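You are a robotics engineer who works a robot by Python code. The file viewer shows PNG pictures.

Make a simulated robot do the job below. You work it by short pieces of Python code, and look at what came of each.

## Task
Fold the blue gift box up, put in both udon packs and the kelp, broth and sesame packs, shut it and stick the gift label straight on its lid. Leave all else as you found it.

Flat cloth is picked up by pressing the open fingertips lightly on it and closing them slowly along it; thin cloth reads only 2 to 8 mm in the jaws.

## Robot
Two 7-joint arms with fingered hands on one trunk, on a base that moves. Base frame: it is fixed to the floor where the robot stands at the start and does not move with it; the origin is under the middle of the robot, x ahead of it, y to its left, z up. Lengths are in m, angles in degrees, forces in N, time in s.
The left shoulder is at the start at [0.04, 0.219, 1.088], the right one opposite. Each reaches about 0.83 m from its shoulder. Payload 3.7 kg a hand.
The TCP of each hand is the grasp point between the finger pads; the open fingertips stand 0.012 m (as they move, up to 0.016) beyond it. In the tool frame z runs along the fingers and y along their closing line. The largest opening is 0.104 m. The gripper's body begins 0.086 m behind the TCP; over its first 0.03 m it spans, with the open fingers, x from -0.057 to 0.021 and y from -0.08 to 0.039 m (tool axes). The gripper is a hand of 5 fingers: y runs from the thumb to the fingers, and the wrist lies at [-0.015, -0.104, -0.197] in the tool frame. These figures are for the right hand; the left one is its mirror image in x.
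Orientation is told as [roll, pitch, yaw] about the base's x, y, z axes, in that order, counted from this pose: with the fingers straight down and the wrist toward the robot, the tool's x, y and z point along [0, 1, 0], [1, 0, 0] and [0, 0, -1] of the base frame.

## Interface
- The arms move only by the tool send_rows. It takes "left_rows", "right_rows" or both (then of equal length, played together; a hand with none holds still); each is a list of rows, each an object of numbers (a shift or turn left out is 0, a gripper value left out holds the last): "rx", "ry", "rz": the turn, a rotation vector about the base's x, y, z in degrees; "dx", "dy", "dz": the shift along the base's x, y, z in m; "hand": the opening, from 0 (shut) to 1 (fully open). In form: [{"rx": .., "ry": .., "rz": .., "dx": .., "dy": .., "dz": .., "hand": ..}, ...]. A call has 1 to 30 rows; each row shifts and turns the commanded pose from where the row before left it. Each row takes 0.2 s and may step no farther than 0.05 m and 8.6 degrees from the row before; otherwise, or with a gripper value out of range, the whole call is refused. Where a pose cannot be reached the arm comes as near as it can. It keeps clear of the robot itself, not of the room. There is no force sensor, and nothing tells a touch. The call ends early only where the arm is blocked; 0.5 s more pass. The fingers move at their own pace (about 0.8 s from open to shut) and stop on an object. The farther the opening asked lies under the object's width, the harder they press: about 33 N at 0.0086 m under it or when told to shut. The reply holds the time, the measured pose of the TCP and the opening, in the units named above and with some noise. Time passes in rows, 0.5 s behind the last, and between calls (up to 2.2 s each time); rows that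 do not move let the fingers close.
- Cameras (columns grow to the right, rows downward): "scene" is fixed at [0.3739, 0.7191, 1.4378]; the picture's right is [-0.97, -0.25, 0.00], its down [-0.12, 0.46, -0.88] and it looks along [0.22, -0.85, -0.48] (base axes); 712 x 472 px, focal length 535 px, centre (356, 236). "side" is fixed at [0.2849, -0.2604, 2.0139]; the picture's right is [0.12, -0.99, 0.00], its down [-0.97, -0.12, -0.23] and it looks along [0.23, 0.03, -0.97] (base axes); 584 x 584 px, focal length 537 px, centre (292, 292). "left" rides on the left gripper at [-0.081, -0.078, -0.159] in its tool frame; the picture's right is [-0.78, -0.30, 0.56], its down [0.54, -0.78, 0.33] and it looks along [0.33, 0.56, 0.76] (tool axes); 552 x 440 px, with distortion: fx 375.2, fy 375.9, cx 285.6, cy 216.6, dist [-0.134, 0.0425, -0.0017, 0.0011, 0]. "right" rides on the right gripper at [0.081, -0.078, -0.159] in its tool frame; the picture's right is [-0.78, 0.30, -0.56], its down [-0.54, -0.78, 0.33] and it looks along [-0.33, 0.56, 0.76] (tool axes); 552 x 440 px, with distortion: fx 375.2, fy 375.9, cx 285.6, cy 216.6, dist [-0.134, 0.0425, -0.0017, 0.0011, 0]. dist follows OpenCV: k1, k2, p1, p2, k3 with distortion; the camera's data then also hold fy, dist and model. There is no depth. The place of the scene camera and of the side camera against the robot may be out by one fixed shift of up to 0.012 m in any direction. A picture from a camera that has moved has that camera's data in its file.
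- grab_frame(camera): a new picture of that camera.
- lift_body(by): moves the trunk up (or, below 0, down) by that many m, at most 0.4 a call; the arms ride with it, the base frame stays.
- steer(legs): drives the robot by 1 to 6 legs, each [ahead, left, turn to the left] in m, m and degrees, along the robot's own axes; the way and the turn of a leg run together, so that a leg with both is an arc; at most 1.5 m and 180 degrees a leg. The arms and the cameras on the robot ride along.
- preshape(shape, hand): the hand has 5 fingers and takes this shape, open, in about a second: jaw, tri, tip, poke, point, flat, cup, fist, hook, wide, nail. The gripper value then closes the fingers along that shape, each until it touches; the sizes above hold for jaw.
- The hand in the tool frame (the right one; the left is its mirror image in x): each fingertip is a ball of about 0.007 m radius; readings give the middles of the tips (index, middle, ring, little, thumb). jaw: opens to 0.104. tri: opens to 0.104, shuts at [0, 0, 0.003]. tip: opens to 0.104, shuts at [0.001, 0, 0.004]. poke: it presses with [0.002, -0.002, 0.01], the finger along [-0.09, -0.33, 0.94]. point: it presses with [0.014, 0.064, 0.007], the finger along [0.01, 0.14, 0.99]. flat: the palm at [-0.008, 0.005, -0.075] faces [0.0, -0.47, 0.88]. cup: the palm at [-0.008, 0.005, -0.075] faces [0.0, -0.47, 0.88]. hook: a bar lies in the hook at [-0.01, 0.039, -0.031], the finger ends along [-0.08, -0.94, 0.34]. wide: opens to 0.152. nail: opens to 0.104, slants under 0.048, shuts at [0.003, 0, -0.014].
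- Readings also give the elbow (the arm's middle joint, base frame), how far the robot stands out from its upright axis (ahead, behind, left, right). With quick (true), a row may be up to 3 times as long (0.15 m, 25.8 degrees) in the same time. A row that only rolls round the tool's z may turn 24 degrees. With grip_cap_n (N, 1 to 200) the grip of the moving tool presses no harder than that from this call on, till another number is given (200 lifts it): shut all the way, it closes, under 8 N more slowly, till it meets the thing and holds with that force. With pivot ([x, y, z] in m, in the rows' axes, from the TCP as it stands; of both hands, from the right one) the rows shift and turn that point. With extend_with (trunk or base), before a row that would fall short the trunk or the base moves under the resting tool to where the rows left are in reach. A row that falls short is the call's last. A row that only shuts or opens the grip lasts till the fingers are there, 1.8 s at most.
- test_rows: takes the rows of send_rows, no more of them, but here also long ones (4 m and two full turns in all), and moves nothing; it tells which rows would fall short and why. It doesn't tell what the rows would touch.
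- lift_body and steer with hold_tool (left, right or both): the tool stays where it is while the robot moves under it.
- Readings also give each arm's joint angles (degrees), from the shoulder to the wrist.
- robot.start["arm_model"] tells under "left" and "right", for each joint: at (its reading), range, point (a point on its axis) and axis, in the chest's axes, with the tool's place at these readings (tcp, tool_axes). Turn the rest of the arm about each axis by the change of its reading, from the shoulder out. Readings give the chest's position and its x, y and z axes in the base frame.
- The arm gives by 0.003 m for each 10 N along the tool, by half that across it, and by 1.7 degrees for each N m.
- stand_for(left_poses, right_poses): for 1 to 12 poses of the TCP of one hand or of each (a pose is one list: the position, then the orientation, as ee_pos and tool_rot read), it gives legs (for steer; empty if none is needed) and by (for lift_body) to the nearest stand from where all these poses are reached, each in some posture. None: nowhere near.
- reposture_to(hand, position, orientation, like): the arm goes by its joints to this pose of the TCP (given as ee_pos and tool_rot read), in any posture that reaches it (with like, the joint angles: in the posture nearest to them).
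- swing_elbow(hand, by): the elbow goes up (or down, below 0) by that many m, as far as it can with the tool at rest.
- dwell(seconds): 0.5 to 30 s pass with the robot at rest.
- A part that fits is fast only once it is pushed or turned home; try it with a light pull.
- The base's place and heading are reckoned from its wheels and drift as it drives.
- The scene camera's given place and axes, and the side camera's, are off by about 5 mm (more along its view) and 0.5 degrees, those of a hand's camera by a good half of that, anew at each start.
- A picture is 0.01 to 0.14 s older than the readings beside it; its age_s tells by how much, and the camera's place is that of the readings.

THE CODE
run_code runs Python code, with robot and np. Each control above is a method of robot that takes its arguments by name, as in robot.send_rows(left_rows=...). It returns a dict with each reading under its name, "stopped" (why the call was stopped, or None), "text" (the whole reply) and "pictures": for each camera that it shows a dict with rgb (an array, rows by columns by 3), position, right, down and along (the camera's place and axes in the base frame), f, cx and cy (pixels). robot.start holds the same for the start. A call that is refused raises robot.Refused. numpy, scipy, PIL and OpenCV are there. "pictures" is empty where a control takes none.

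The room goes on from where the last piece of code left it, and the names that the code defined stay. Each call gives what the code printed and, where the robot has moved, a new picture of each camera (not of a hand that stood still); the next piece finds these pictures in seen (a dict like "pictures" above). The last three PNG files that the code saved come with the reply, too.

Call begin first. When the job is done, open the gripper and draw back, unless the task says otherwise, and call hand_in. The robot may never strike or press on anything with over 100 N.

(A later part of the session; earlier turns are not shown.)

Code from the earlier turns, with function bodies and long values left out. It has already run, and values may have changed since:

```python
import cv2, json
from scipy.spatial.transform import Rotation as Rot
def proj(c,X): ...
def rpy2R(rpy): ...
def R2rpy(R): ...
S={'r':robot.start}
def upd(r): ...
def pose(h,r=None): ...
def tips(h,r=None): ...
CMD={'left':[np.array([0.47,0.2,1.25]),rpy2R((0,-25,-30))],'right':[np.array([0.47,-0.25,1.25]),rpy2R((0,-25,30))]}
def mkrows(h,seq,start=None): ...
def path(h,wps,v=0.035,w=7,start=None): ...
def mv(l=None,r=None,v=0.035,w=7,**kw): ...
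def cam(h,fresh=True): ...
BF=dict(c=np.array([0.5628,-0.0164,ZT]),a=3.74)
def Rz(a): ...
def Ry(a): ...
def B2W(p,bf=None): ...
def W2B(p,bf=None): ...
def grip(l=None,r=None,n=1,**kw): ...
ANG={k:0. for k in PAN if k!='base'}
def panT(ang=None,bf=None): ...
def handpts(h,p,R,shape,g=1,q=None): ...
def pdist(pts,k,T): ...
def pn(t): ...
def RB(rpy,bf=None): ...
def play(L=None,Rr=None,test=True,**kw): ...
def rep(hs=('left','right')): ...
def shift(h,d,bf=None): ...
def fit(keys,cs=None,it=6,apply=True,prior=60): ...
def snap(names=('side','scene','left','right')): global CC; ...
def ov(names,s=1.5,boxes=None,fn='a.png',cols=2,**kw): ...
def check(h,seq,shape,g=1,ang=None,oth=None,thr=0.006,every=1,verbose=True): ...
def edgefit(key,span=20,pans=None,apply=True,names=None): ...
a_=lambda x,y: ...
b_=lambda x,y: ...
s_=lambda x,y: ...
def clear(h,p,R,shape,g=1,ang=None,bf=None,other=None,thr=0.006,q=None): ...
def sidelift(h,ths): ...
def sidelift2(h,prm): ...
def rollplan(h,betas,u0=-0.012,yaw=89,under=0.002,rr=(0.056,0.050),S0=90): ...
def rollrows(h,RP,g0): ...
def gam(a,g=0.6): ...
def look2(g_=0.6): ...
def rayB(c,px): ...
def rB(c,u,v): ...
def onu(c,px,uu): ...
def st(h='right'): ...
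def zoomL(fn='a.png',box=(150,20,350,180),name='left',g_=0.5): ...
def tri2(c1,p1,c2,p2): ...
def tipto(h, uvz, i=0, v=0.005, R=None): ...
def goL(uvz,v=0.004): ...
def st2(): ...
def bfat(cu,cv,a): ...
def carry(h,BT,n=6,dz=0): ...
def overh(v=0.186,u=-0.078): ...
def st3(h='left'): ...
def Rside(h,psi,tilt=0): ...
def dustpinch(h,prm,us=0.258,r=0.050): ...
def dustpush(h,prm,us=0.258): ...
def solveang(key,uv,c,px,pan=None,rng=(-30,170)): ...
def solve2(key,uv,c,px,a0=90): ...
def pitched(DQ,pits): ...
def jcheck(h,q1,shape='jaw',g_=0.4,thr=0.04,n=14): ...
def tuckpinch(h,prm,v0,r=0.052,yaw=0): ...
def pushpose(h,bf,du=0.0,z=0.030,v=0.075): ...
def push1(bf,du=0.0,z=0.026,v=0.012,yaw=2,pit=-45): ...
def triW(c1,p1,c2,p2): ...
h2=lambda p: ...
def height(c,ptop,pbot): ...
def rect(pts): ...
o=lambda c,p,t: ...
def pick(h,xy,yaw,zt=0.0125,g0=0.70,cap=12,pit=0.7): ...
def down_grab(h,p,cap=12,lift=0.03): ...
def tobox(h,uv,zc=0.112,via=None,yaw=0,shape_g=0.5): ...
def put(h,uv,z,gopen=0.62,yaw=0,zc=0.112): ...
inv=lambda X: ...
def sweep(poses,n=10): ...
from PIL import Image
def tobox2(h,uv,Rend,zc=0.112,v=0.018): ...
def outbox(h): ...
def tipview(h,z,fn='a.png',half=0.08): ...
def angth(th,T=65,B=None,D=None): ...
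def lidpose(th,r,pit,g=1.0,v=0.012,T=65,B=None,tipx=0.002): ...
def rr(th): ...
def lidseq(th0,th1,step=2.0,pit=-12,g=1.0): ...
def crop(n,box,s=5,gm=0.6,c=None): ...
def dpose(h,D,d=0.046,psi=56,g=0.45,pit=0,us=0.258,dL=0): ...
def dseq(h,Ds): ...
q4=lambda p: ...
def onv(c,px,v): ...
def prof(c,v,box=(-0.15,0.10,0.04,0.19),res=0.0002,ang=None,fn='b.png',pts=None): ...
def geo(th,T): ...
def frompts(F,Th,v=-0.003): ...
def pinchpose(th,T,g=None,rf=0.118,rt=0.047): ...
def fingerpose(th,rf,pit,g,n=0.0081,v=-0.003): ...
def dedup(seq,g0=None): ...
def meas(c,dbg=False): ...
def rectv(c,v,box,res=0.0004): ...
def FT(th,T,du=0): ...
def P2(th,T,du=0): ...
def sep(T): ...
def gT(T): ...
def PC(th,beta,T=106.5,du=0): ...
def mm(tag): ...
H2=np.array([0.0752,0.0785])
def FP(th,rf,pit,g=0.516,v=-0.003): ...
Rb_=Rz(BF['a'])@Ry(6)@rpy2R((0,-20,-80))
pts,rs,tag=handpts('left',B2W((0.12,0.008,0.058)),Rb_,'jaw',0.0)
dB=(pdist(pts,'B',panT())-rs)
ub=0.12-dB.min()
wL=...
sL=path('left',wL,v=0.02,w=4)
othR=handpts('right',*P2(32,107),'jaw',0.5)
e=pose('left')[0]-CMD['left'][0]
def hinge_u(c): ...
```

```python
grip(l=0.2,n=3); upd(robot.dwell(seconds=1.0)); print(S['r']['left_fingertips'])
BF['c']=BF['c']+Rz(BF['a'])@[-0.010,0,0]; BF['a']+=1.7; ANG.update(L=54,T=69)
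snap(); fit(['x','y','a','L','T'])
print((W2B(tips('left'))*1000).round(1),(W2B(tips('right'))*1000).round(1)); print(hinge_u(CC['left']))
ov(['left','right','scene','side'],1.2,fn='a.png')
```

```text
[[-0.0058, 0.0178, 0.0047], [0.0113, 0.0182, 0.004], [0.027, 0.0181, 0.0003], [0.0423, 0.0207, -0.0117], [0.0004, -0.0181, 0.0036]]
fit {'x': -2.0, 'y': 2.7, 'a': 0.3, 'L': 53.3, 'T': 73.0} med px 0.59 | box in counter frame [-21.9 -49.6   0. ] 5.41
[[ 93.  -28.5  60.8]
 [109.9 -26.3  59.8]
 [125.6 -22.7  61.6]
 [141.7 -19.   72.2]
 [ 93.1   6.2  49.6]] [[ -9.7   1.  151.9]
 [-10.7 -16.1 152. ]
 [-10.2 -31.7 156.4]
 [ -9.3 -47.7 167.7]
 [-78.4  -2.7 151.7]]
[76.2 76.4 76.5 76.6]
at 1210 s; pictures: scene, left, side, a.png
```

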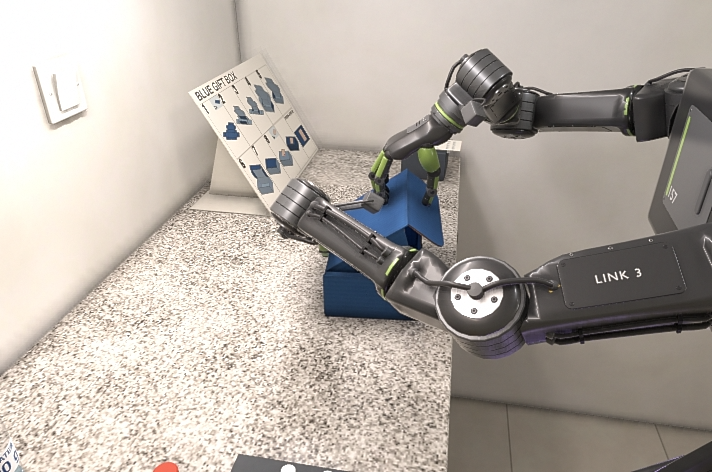

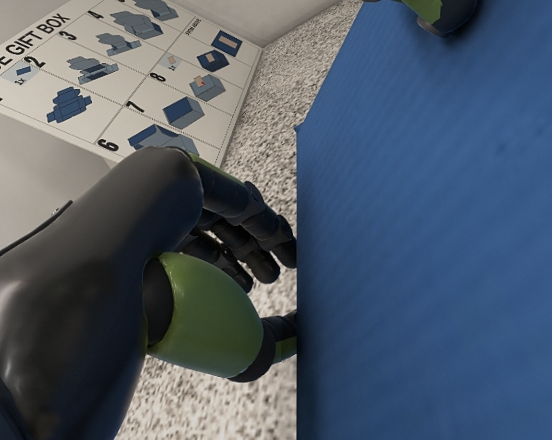

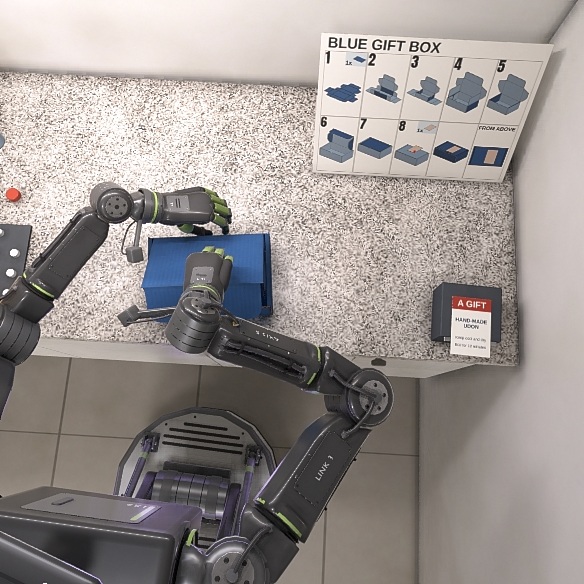

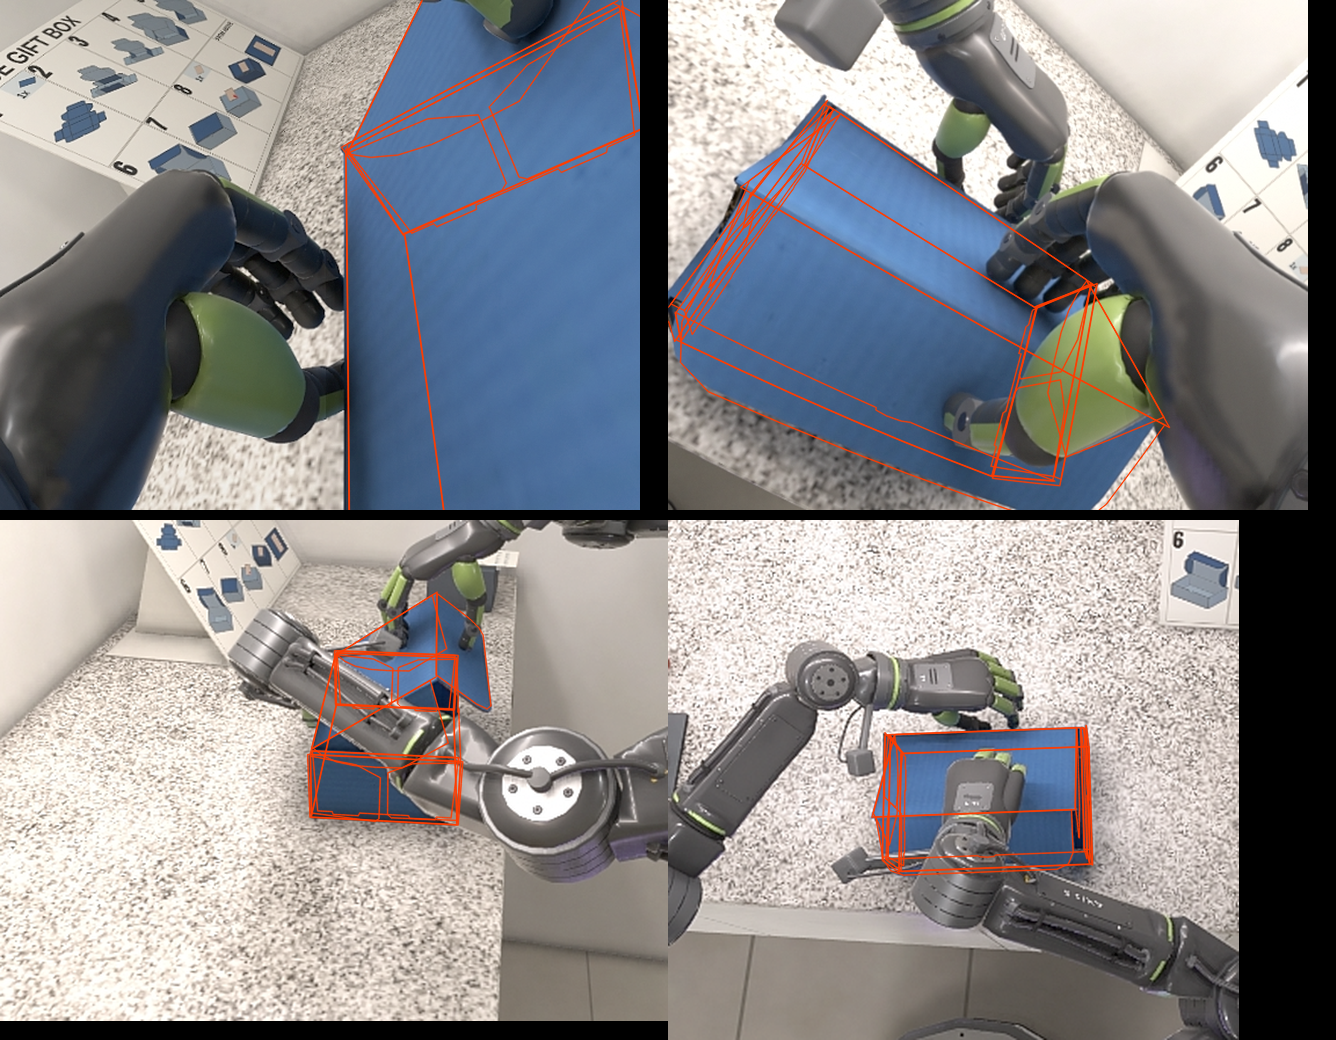

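```python
for d_ in (-0.004,-0.003,-0.0015):
    mv(l=shift('left',(d_,0,0)),v=0.002); print(hinge_u(cam('left')),(W2B(tips('left'))[[0,4]]*1000).round(1).tolist())
print((pose('right')[0]-CMD['right'][0])*1000)
VP=-0.008
def frompts(F,Th,v=None):
    v=VP if v is None else v
    d=F-Th; pit=-np.degrees(np.arctan2(d[1],d[0]))-0.9; R=RB((0,pit,0)); m=(F+Th)/2
    return B2W((m[0],v,m[1]))-R@np.array([0,-0.0003,0.0035]),R,pit
RF,NF,NT=0.114,0.0082,0.0093
def FT(th,T,du=0):
    l,nl,fo,t,nt=geo(th,T); rt=float(np.interp(T,[66,107],[0.048,0.045])); return H2+[du,0]+RF*l+NF*nl, fo+[du,0]+rt*t+NT*nt
def gT(T): return float((sep(T)-0.0145)/0.1035+0.01)
print([(T,round(gT(T),3)) for T in (60,69,80,90,100,107)])
OFFp=np.zeros(3); OFFR=np.eye(3)
print(W2B(CMD['right'][0]),R2rpy(CMD['right'][1]),W2B(P2(34.5,60)[0]),R2rpy(P2(34.5,60)[1]))
```

```text
[77.  76.9 76.8 77. ] [[88.3, -28.0, 62.9], [88.5, 6.7, 51.7]]
[75.7 75.9 76.  76.2] [[86.4, -29.4, 61.8], [87.7, 5.1, 52.1]]
[76.6 76.5 75.7 75.8] [[85.0, -28.7, 61.4], [86.1, 6.8, 50.1]]
[-0.8667 -1.7667  0.4667]
[(60, 0.656), (69, 0.633), (80, 0.593), (90, 0.552), (100, 0.507), (107, 0.473)]
[-0.0424 -0.0021  0.1548] [ 0.  -0.8  8.1] [-0.0545 -0.008   0.1539] [ 0.     -0.0607 10.1066]
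at 1212 s; pictures: scene, left, side
```

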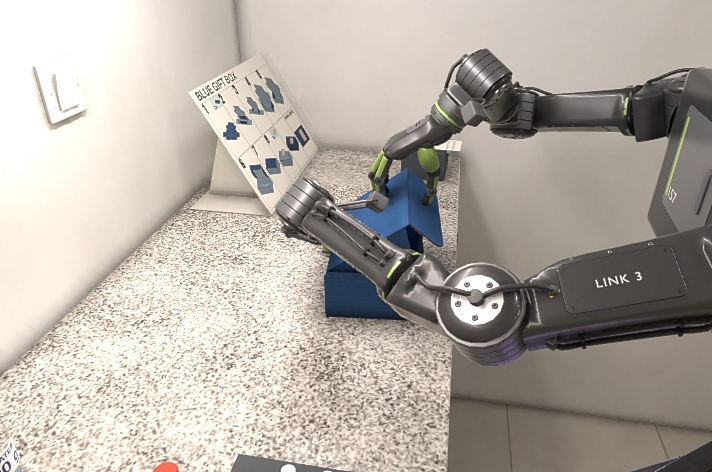

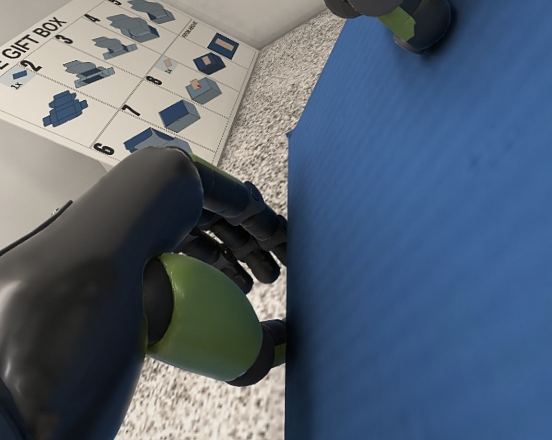

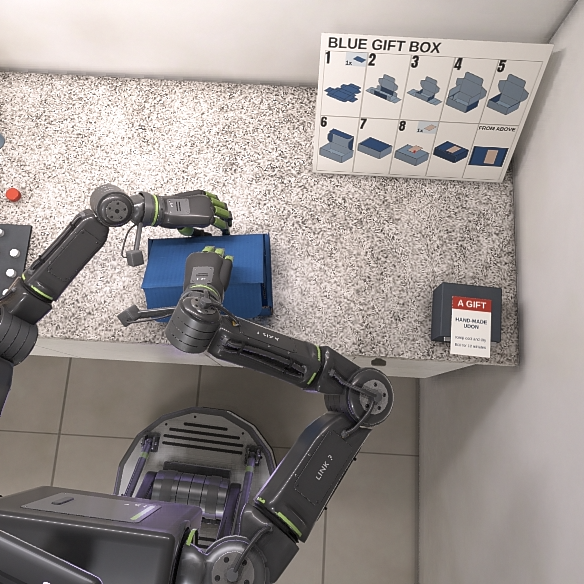

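```python
OFFp=np.array([0.0008,0.0017,-0.0005]); RF=0.112
a_=CMD['right']; b_=P2(35,58)
seq=[(a_[0]+(b_[0]-a_[0])*f,Rot.from_rotvec(f*Rot.from_matrix(b_[1]@a_[1].T).as_rotvec()).as_matrix()@a_[1],g_) for f,g_ in [(0.25,0.555),(0.5,0.595),(0.75,0.635),(1,0.675)]]
seq+=[P2(34.7,62)+(None,),P2(34.4,66)+(round(gT(71),3),),P2(34.2,70)+(None,),P2(34,74)+(round(gT(81),3),),P2(33.8,78)+(None,),P2(33.6,82)+(round(gT(89.5),3),),P2(33.5,85)+(None,),P2(33.5,88)+(None,),P2(33.5,88)+(None,)]
print([e[2] for e in seq]); play(Rr=seq); upd(robot.dwell(seconds=1.0)); rep(['left','right'])
def kin():
    tp=W2B(tips('right')); F=tp[:2,[0,2]]; d=F-H2; rho=np.linalg.norm(d,axis=1); th=(np.degrees(np.arctan2(d[:,1],-d[:,0])-np.arcsin(NF/rho))).min()
    fo=geo(th,90)[2]; e=tp[4,[0,2]]-fo; a=np.degrees(np.arctan2(e[1],-e[0])-np.arcsin(NT/np.linalg.norm(e)))
    tip=fo+0.0705*np.array([-np.cos(np.radians(a)),np.sin(np.radians(a))])
    return dict(th=round(th,1),T=round(th-a,1),rf=(rho*1000).round(1),rt=round(np.linalg.norm(e)*1000,1),tip=(tip*1000).round(1),margin=round((0.1509-0.0011-np.linalg.norm(tip-H2))*1000,1))
print(kin(),(W2B(tips('left'))[[0,4]]*1000).round(1).tolist())
ANG.update(L=180-33.5-ANG['B'],T=89); snap(); print(hinge_u(CC['left'])); fit(['x','y','a','L','T'],apply=False)
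ov(['right'],2.0,fn='a.png',cols=1); Image.fromarray(np.hstack([crop('scene',(385,200,465,290),8),crop('side',(215,270,295,330),8)[:480].repeat(3,0)[::2]])).save('b.png')
```

```text
[0.555, 0.595, 0.635, 0.675, None, 0.641, None, 0.603, None, 0.567, None, None, None]
   left err [-0.5  0.3 -0.2] tipz [60.8 59.8 61.6 72.1 50.9] w 0.0228
   right err [-0.1 -2.3  1.2] tipz [147.4 147.  150.6 163.9 129.2] w 0.0549
{'th': np.float64(33.1), 'T': np.float64(89.3), 'rf': array([113.8, 111.3]), 'rt': np.float64(44.6), 'tip': array([-89.4, 101.8]), 'margin': np.float64(-16.5)} [[83.5, -29.6, 60.8], [83.4, 5.5, 50.9]]
[75.4 74.9 72.3 72.1]
fit {'x': -3.4, 'y': -1.2, 'a': 1.0, 'L': 54.1, 'T': 95.5} med px 0.6 | box in counter frame [-25.4 -50.5   0. ] 6.38
at 1216 s; pictures: scene, right, side, a.png, b.png
```

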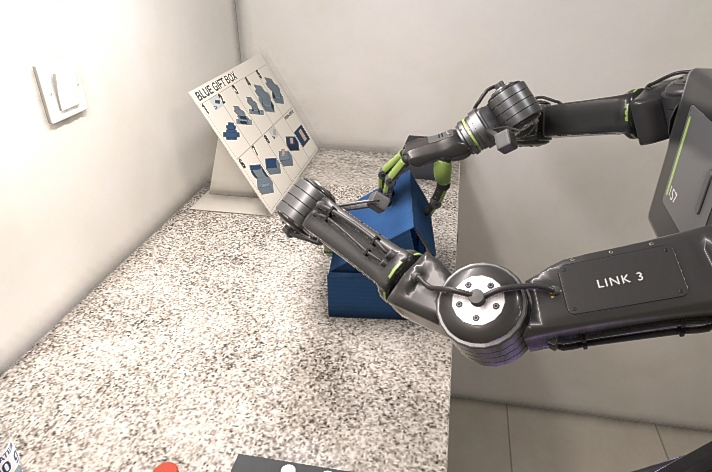

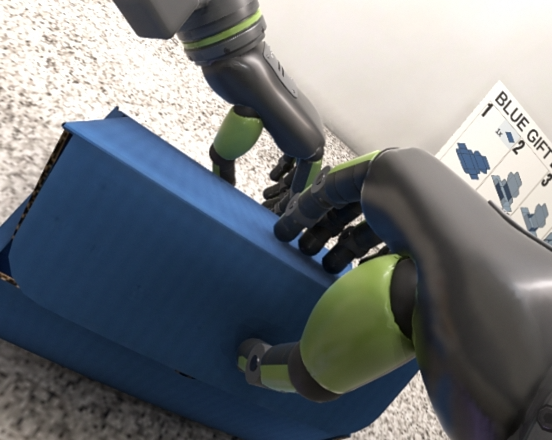

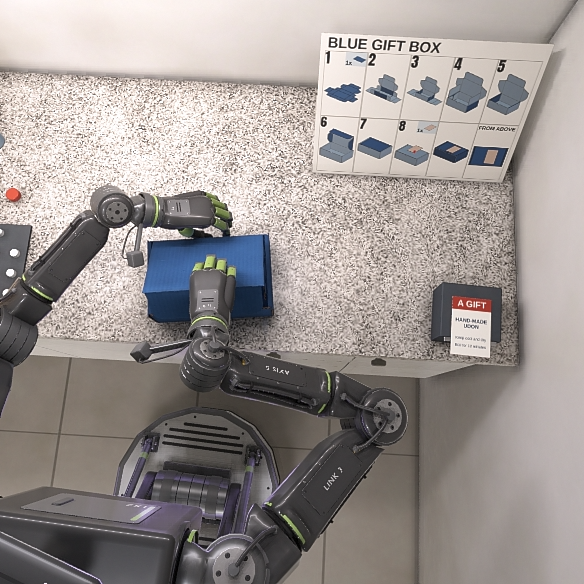

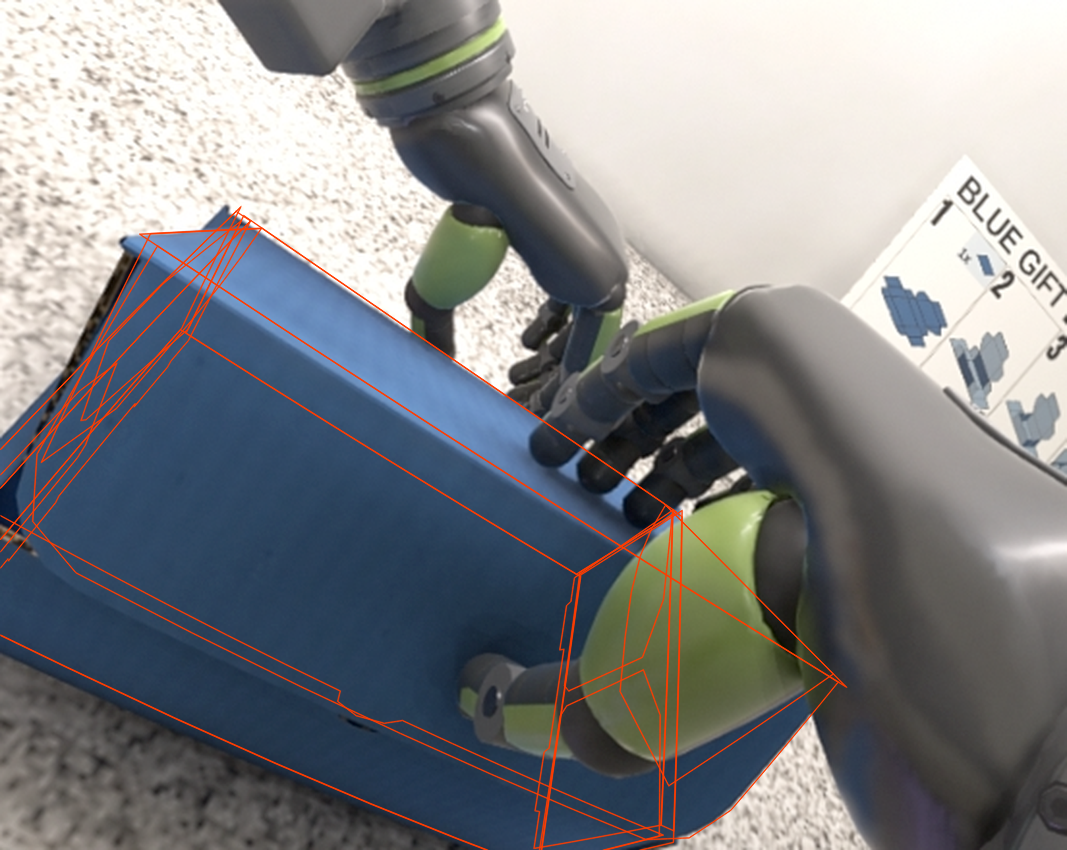

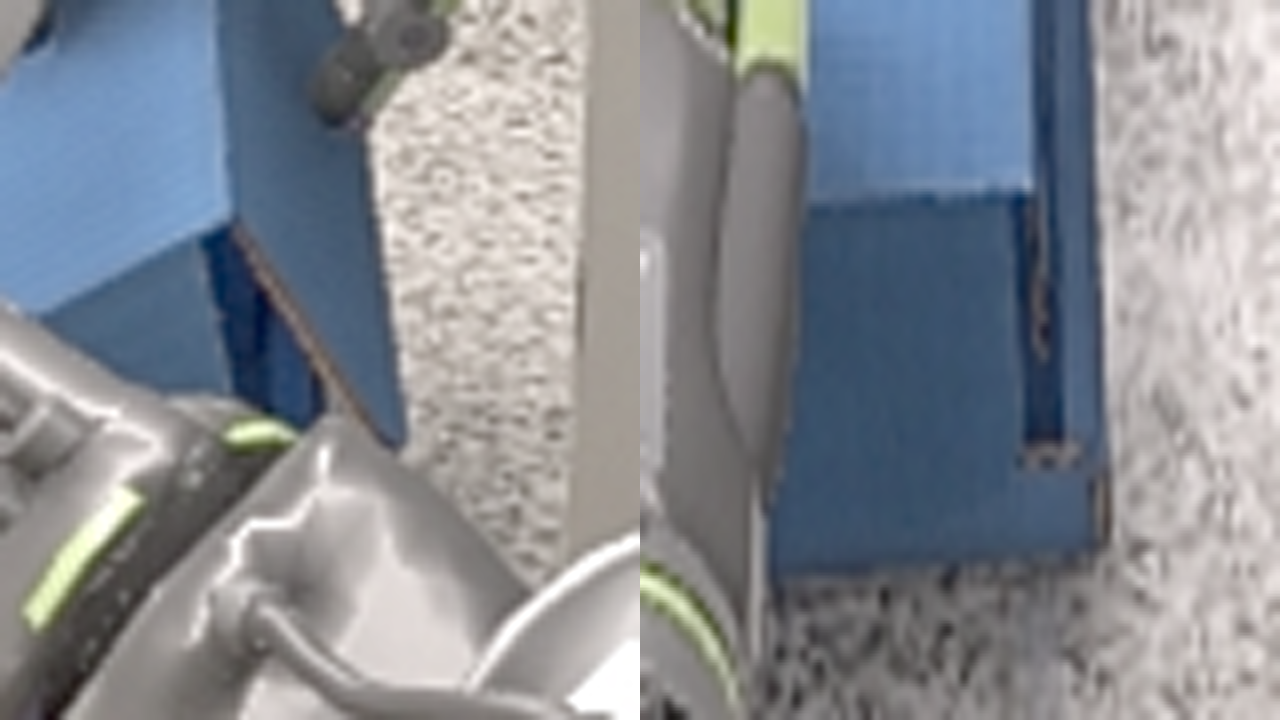

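```python
BF['c']=BF['c']+Rz(BF['a'])@[-0.003,-0.001,0]; BF['a']+=1.15
print(hinge_u(CC['left']),kin(),(W2B(tips('left'))[[0,4]]*1000).round(1).tolist())
def measS(c,dbg=None):
    x0,y0=395,205; im=c['rgb'][y0:y0+60,x0:x0+55].astype(np.float32); im=cv2.resize(im,None,fx=4,fy=4,interpolation=cv2.INTER_CUBIC)
    w=im[...,0]-im[...,2]*0.75; YY,XX=np.mgrid[:im.shape[0],:im.shape[1]]
    px=np.c_[x0+(XX.ravel()+.5)/4-.5,y0+(YY.ravel()+.5)/4-.5]
    return im,px
c=CC['scene']; s8=lambda p:(385+p[0]/8-0.5,200+p[1]/8-0.5)
f_=onv(c,s8((238,229)),0.105); m_=onv(c,s8((345,398)),0.105); t_=onv(c,s8((398,446)),0.088)
print(f_*1000,m_*1000,t_*1000,np.degrees(np.arctan2((m_-f_)[1],-(m_-f_)[0])))
ANG.update(L=180-kin()['th']-ANG['B'],T=kin()['T']); ov(['right'],2.0,fn='a.png',cols=1)
prof(c,0.105,box=(-0.12,0.02,0.07,0.18),res=0.0002);
```

```text
[76.6 76.5 76.2 76.3] {'th': np.float64(34.0), 'T': np.float64(93.2), 'rf': array([111.4, 109.3]), 'rt': np.float64(44.8), 'tip': array([-85. , 101.5]), 'margin': np.float64(-12.0)} [[85.9, -30.3, 60.8], [86.5, 4.8, 50.9]]
[-54.4027 156.5254] [-76.3031 121.1728] [-88.6756 100.8525] -58.22241440637289
at 1216 s; pictures: a.png, b.png
```

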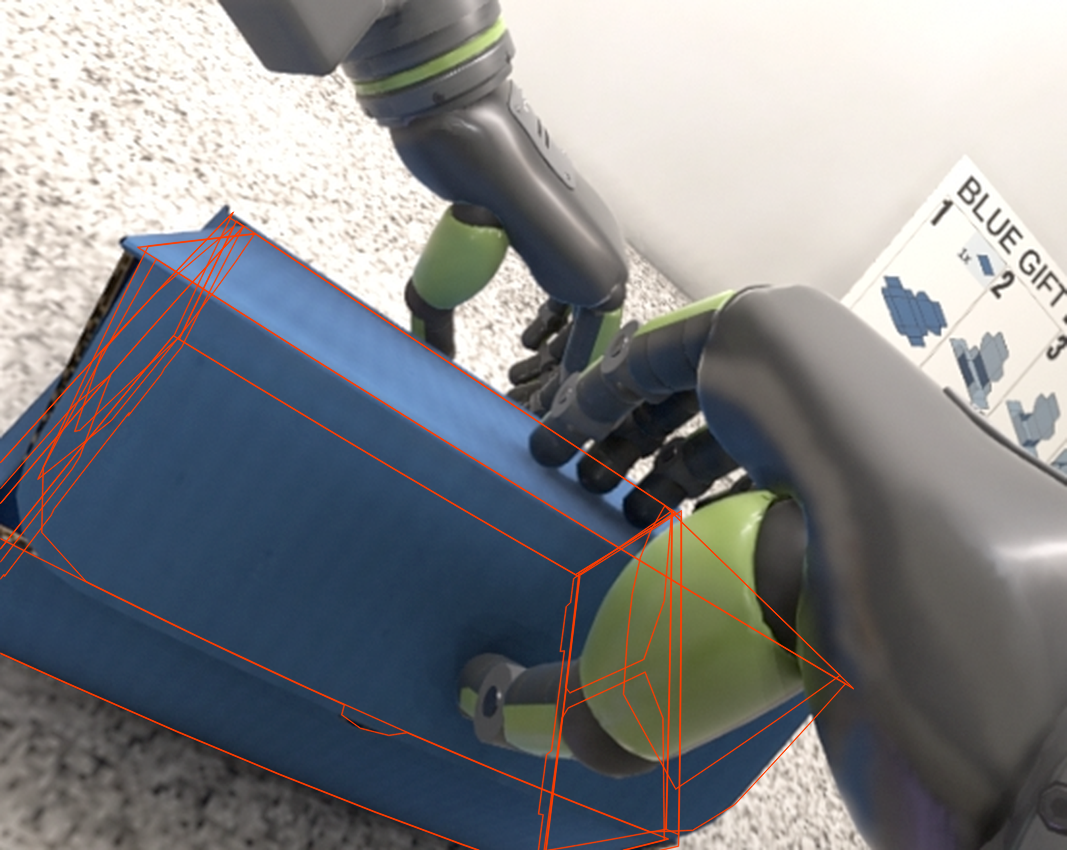

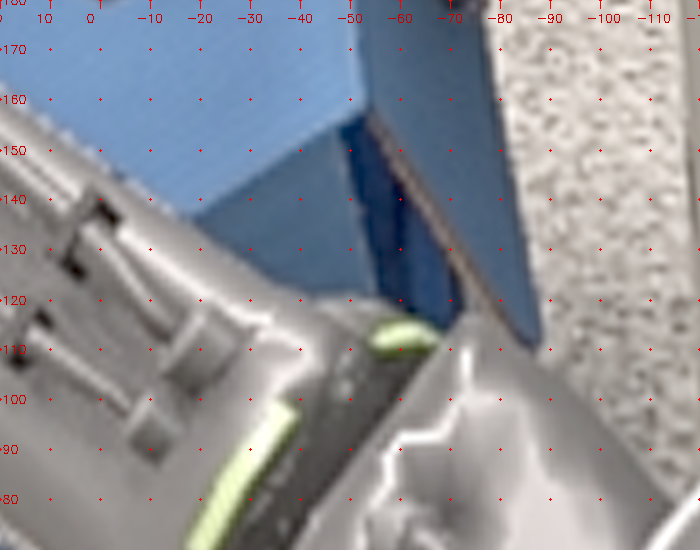

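```python
mv(l=shift('left',(-0.002,0,0)),v=0.002); h0=hinge_u(cam('left')); print(h0)
def kin(du=0):
    H=H2+[du,0]; tp=W2B(tips('right')); F=tp[:2,[0,2]]; d=F-H; rho=np.linalg.norm(d,axis=1); th=(np.degrees(np.arctan2(d[:,1],-d[:,0])-np.arcsin(NF/rho))).min()
    fo=geo(th,90)[2]+[du,0]; e=tp[4,[0,2]]-fo; a=np.degrees(np.arctan2(e[1],-e[0])-np.arcsin(NT/np.linalg.norm(e)))
    tip=fo+0.0705*np.array([-np.cos(np.radians(a)),np.sin(np.radians(a))])
    return dict(th=round(float(th),1),T=round(float(th-a),1),rf=(rho*1000).round(1),rt=round(float(np.linalg.norm(e))*1000,1),tip=(tip*1000).round(1),margin=round(float(0.1509-0.0011-np.linalg.norm(tip-H))*1000,1))
RF=0.1105; VP=-0.009
p_a,R_a,_=frompts(*FT(34,92.5)); print('off',((CMD['right'][0]-p_a)*1000).round(1),np.degrees(Rot.from_matrix(CMD['right'][1]@R_a.T).as_rotvec()).round(1))
OFFp=CMD['right'][0]-p_a; OFFR=CMD['right'][1]@R_a.T
g_now=0.567
def gRel(T): return round(float(g_now+(sep(T)-sep(92.5)-0.00005*(T-92.5))/0.1035),3)
CB=[(20,30),(17,23),(13.5,17),(9.5,11),(5,5)]
allr=[P2(33.8,96),P2(33.5,100),P2(33.2,104),P2(33,107.5)]+[P2(t,107.5) for t in (29,25.5,22.3)]+[PC(t,b,107.5) for t,b in CB]
rows=mkrows('right',allr); print(gRel(107.5),[round(float(np.linalg.norm([r_['rx'],r_['ry'],r_['rz']])),1) for r_ in rows],[round(float(np.linalg.norm([r_['dx'],r_['dy'],r_['dz']]))*1000,1) for r_ in rows])
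tx=robot.test_rows(right_rows=rows)['text']; print(tx[:60])
LOG=[]
def st(tag):
    cl=cam('left'); hu=hinge_u(cl); du=(np.nanmean(hu)-76.4)/1000; k=kin(du); LOG.append((tag,cam('right'),cam('scene')))
    print(tag,S['r']['t'],hu,k,'w',S['r']['right_gripper_width'],'err',((pose('right')[0]-CMD['right'][0])*1000).round(1)); return k,du
if 'every row' in tx and np.linalg.norm(OFFp)<0.006:
    Tc=107.5; gc=gRel(Tc)
    play(Rr=[allr[0]+(gc,)]+allr[1:4],test=False); k,du=st('fold')
    for it in range(2):
        if -8<k['margin']<2.8 and du<0.006:
            dT=(4.2-k['margin'])/1.2; Tc+=dT
            play(Rr=[P2(33,Tc)],test=False); k,du=st('more')
    if 2.8<=k['margin']<14 and k['th']>29:
        play(Rr=path('right',[P2(t,Tc,du) for t in (29,25.5,22.3)],v=0.04,w=8.4),test=False); k,du=st('in')
        ez=(pose('right')[0]-CMD['right'][0])[2]
        if k['th']<24.5 and ez<0.0045:
            play(Rr=path('right',[PC(t,b,Tc,du) for t,b in CB],v=0.04,w=8.4),test=False); st('down')
    else:
        play(Rr=path('right',[P2(33.5,100)+(g_now,),P2(34,92.5)],v=0.04,w=8),test=False); print('backed out')
ims=[gam(c['rgb'])[80:440,0:460] for t,c,cs in LOG]
while len(ims)%3: ims.append(ims[0]*0)
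Image.fromarray(np.vstack([np.hstack(ims[i:i+3]) for i in range(0,len(ims),3)])).save('b.png')
```

```text
[75.  74.9 74.7 74.9]
off [0.6 4.7 0. ] [-0.2  1.  -1.1]
0.485 [2.0, 2.4, 2.4, 2.0, 4.0, 3.5, 3.2, 5.1, 7.0, 6.0, 6.0, 6.0] [1.5, 1.8, 1.7, 1.4, 9.2, 8.0, 7.4, 3.5, 4.0, 4.4, 4.9, 5.5]
every row is in reach
right fingertips at the last pose, as 
fold 1218.0 [76.3 76.3 76.  76.1] {'th': 32.3, 'T': 109.0, 'rf': array([110.9, 109.6]), 'rt': 43.4, 'tip': array([-67.8,  90. ]), 'margin': 6.6} w 0.0483 err [-1.2 -1.9 -0.2]
in 1219.1 [76.9 76.7 76.6 76.6] {'th': 27.0, 'T': 104.6, 'rf': array([112.6, 111.8]), 'rt': 54.6, 'tip': array([-73.1,  77.7]), 'margin': 1.2} w 0.0556 err [-1.2 -1.1  6.1]
at 1219 s; pictures: scene, right, left, side, b.png
```

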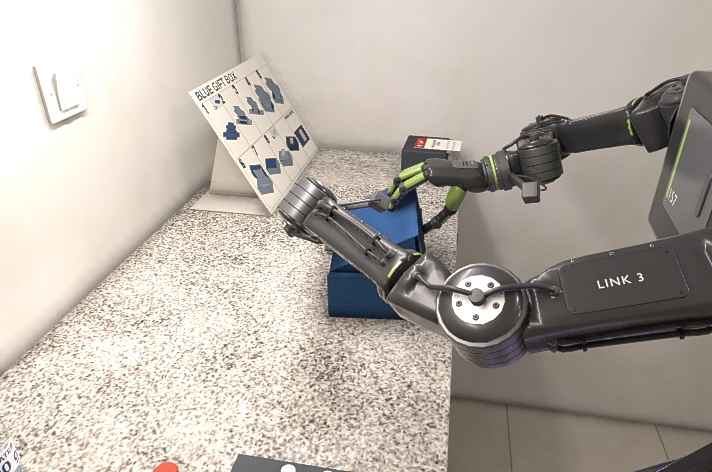

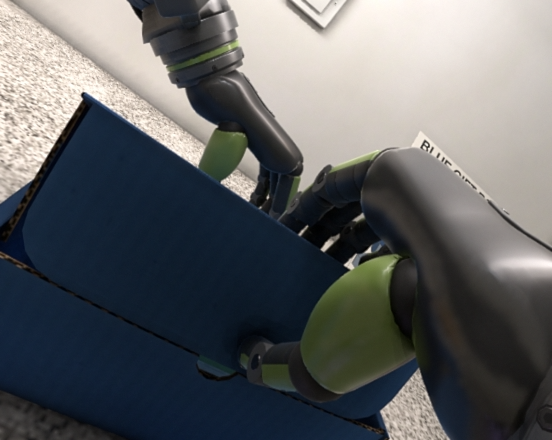

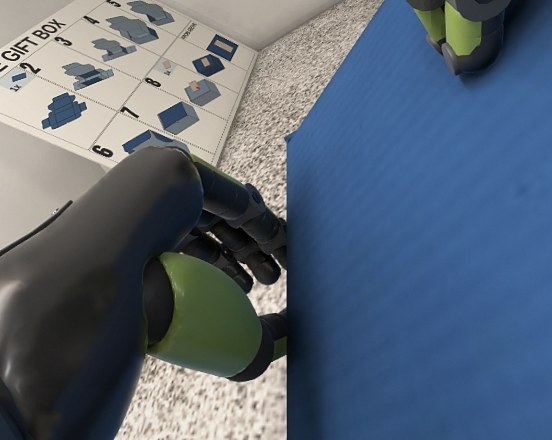

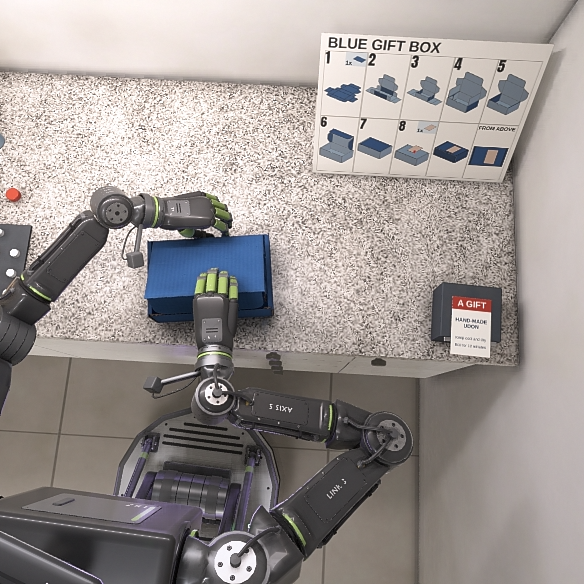

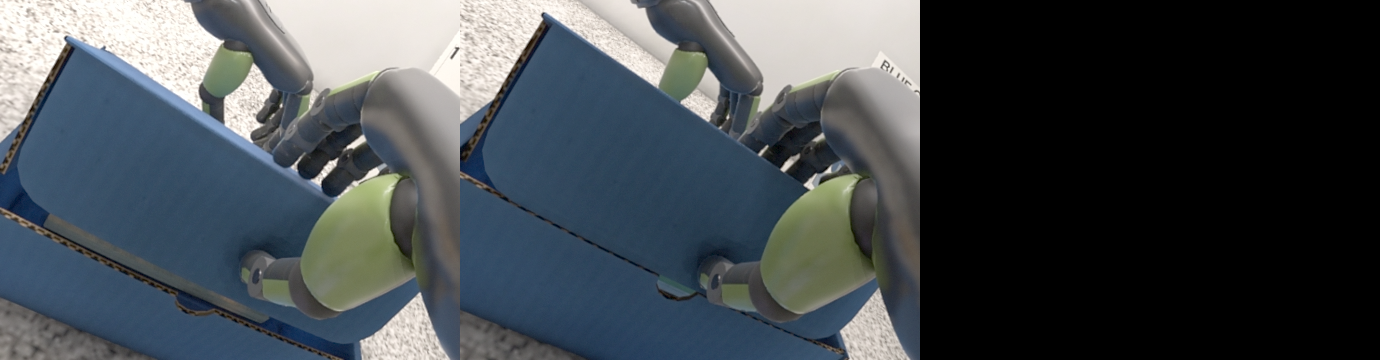

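```python
LOG0=LOG; LOG=[]; du=0.0003; Tc=111.5; gc=min(gRel(Tc),0.485-0.032)
play(Rr=[P2(25.5,107.5,du)+(gc,),P2(28.5,109,du),P2(29.5,Tc,du),P2(29.5,Tc,du)]+[P2(t,Tc,du) for t in (27.3,25,22.8)],test=False); k,du=st('in')
ez=(pose('right')[0]-CMD['right'][0])[2]
if k['th']<24.8 and ez<0.004:
    play(Rr=path('right',[PC(t,b,Tc,du) for t,b in [(20.5,32),(17,24),(13.5,17),(9.5,11),(5,5)]],v=0.04,w=8.4),test=False); st('down')
ims=[gam(c['rgb'])[80:440,0:460] for t,c,cs in LOG]
Image.fromarray(np.hstack(ims)).save('b.png')
```

```text
in 1221.0 [76.8 76.7 76.4 76.5] {'th': 24.3, 'T': 111.0, 'rf': array([111.2, 111.2]), 'rt': 47.8, 'tip': array([-65.1,  69.8]), 'margin': 9.1} w 0.0488 err [-1.7 -1.7  1.8]
down 1222.5 [76.6 76.5 75.6 75.6] {'th': 5.9, 'T': 32.1, 'rf': array([107.5, 109. ]), 'rt': 23.6, 'tip': array([-137.3,   62.7]), 'margin': -62.9} w 0.0502 err [ 0.1 -1.5  1.2]
at 1222 s; pictures: scene, right, side, b.png
```

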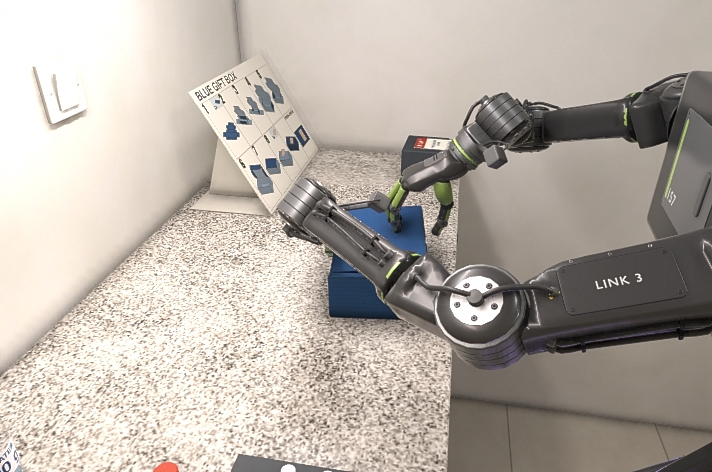

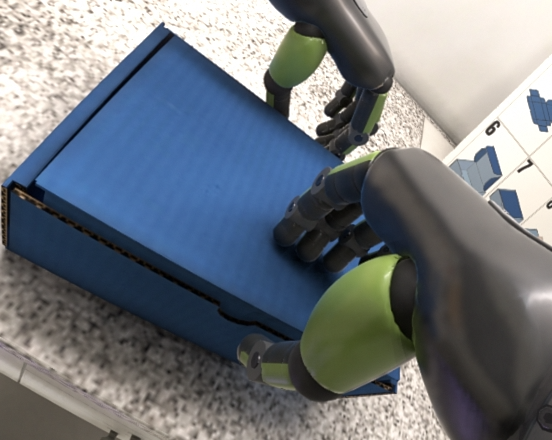

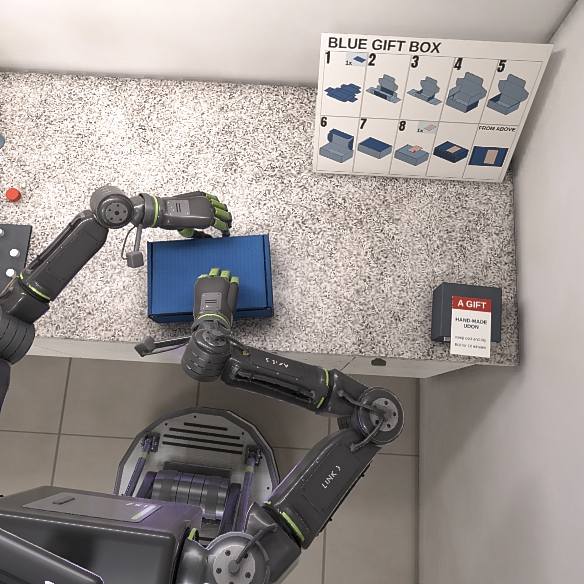

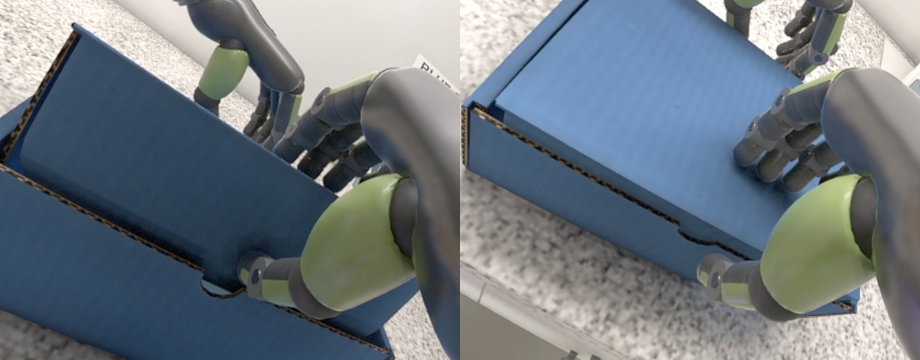

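```python
for t,b in [(2.5,2),(0.5,0),(-1,0),(-2.5,0),(-3.7,0)]:
    play(Rr=[PC(t,b,Tc,0)],test=False); k=kin(0); e=(pose('right')[0]-CMD['right'][0])*1000
    print(t,k['th'],k['rf'],e.round(1),(W2B(tips('right'))[:3,2]*1000).round(1))
    if k['th']-t>2.3: break
# left hand back to the side view
wL=[(B2W((ub+0.015,-0.004,0.062)),None),(B2W((ub+0.018,0.10,0.07)),None),(B2W((0.09,0.20,0.085)),Rz(BF['a'])@rpy2R((0,-34,-82))),(B2W((0.02,0.215,0.06)),RB((0,-48,-85)))]
ANG.update(B=90,L=90,T=90,Dl=90,Dr=90)
sL=path('left',wL,v=0.02,w=4); check('left',sL[1:],'jaw',0.2,thr=0.015)
print(robot.test_rows(left_rows=mkrows('left',sL))['text'][:100])
```

```text
2.5 1.6 [106.7 107.4] [ 0.5  1.5 -0.9] [90.7 89.7 93.9]
0.5 0.3 [106.4 107. ] [1.2 0.4 0.3] [88.2 87.3 91.5]
-1 -0.4 [106.8 107.5] [0.9 0.3 2.1] [87.  86.  90.2]
-2.5 -0.5 [106.3 107. ] [1.5 0.3 4.5] [86.7 85.7 89.8]
-3.7 -1.0 [107.5 107.9] [1.5 0.2 6.1] [86.2 84.8 89.4]
left n 17 ik err 0.0 q end [ 28.  42. -27.  87. 127. -58. -78.] {'B': (14.2, 'i2', 8), 'eBl': (14.3, 'i2', 8), 'Sl': (13.4, 'i2', 8)}
every row is in reach
left fingertips at the last pose, as now bent (base frame): [[0.517, 0.136, 0.
at 1226 s; pictures: scene, right, side
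```

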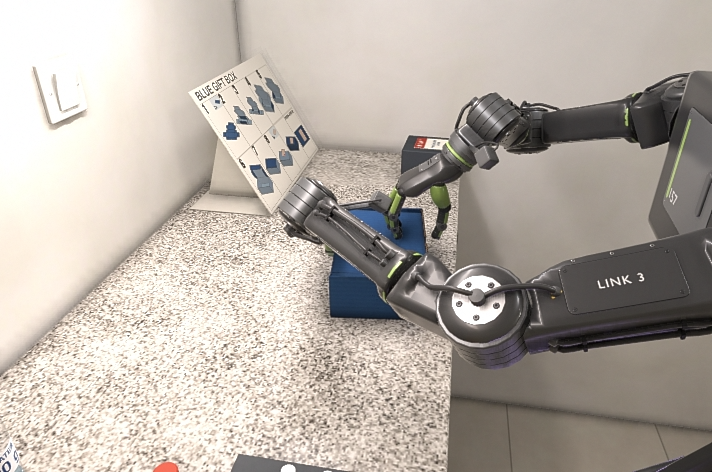

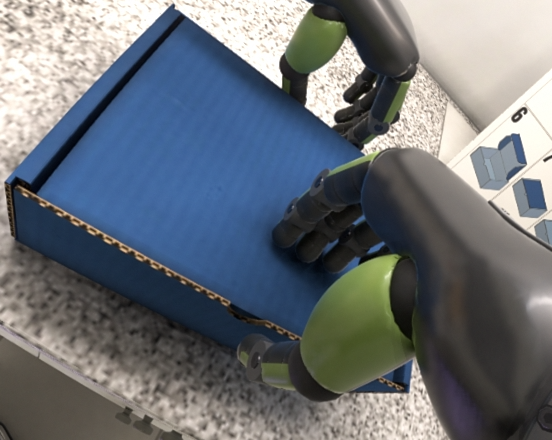

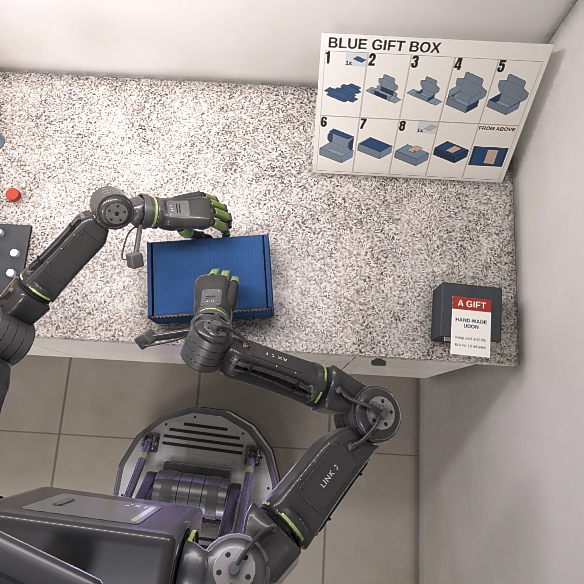

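```python
mv(r=shift('right',(0,0,0.002)),v=0.002)
play(L=sL)
for i in range(2): upd(robot.dwell(seconds=30))
rep(['right']); snap(); cPress=CC['left']; prof(cPress,0.107,box=(-0.12,0.10,0.03,0.13));
fit(['x','y','a','B','L'],apply=False)
```

```text
right err [1.1 3.1 5. ] tipz [ 86.7  85.8  90.3 103.2  87.1] w 0.0502
fit {'x': -2.5, 'y': -0.1, 'a': 0.8, 'B': 90.0, 'L': 88.4} med px 0.85 | box in counter frame [-27.3 -50.8   0. ] 7.39
at 1291 s; pictures: scene, left, side, b.png
```

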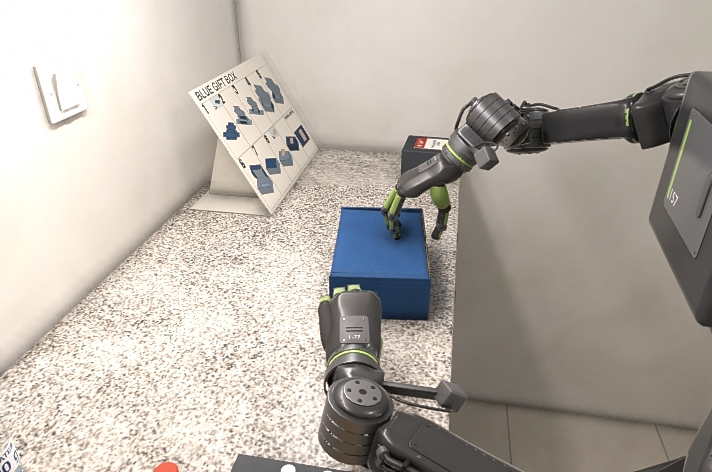

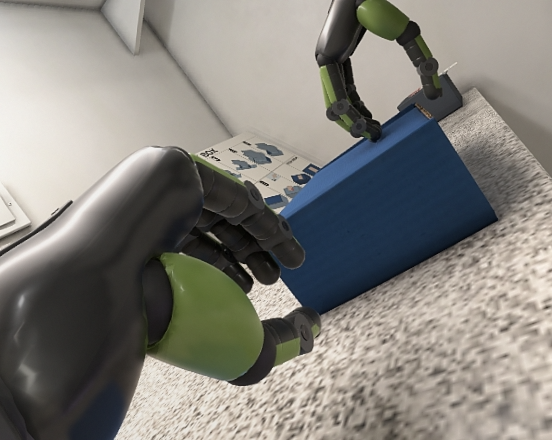

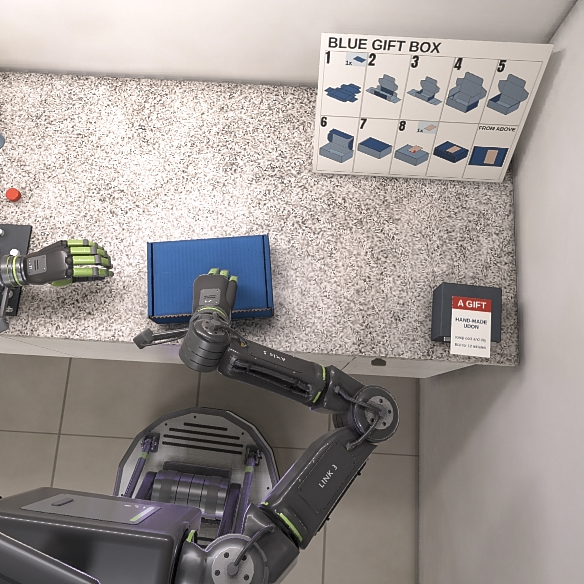

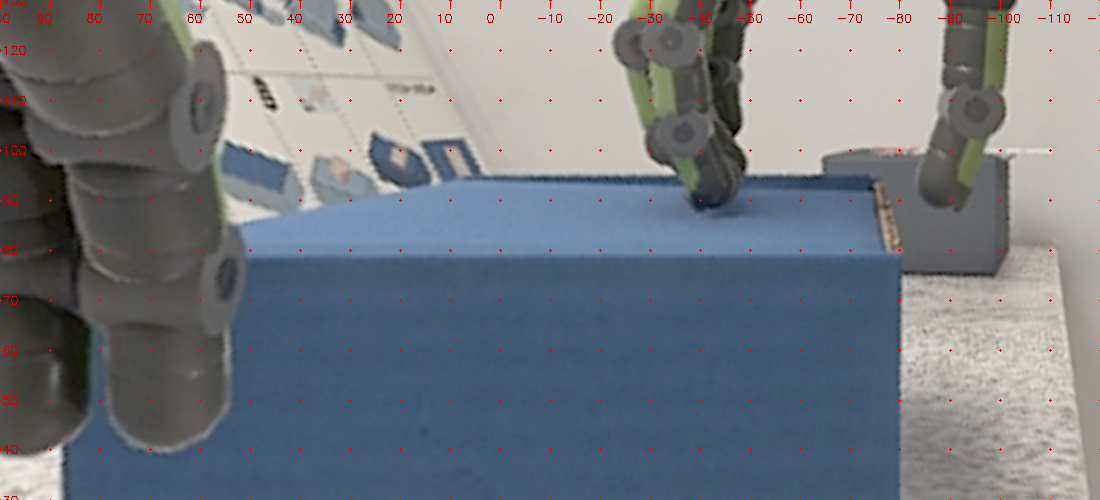

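```python
mv(r=shift('right',(0,0,0.024)),v=0.002); rep(['right']); c1=cam('left')
upd(robot.dwell(seconds=20)); c2=cam('left')
Image.fromarray(np.vstack([prof(c,0.107,box=(-0.12,0.10,0.06,0.125),fn=None) for c in (cPress,c1,c2)])).save('b.png')
```

```text
right err [-0.3  0.4 -0.9] tipz [104.3 104.6 107.9 120.9 105.7] w 0.0497
at 1315 s; pictures: scene, right, side, b.png
```

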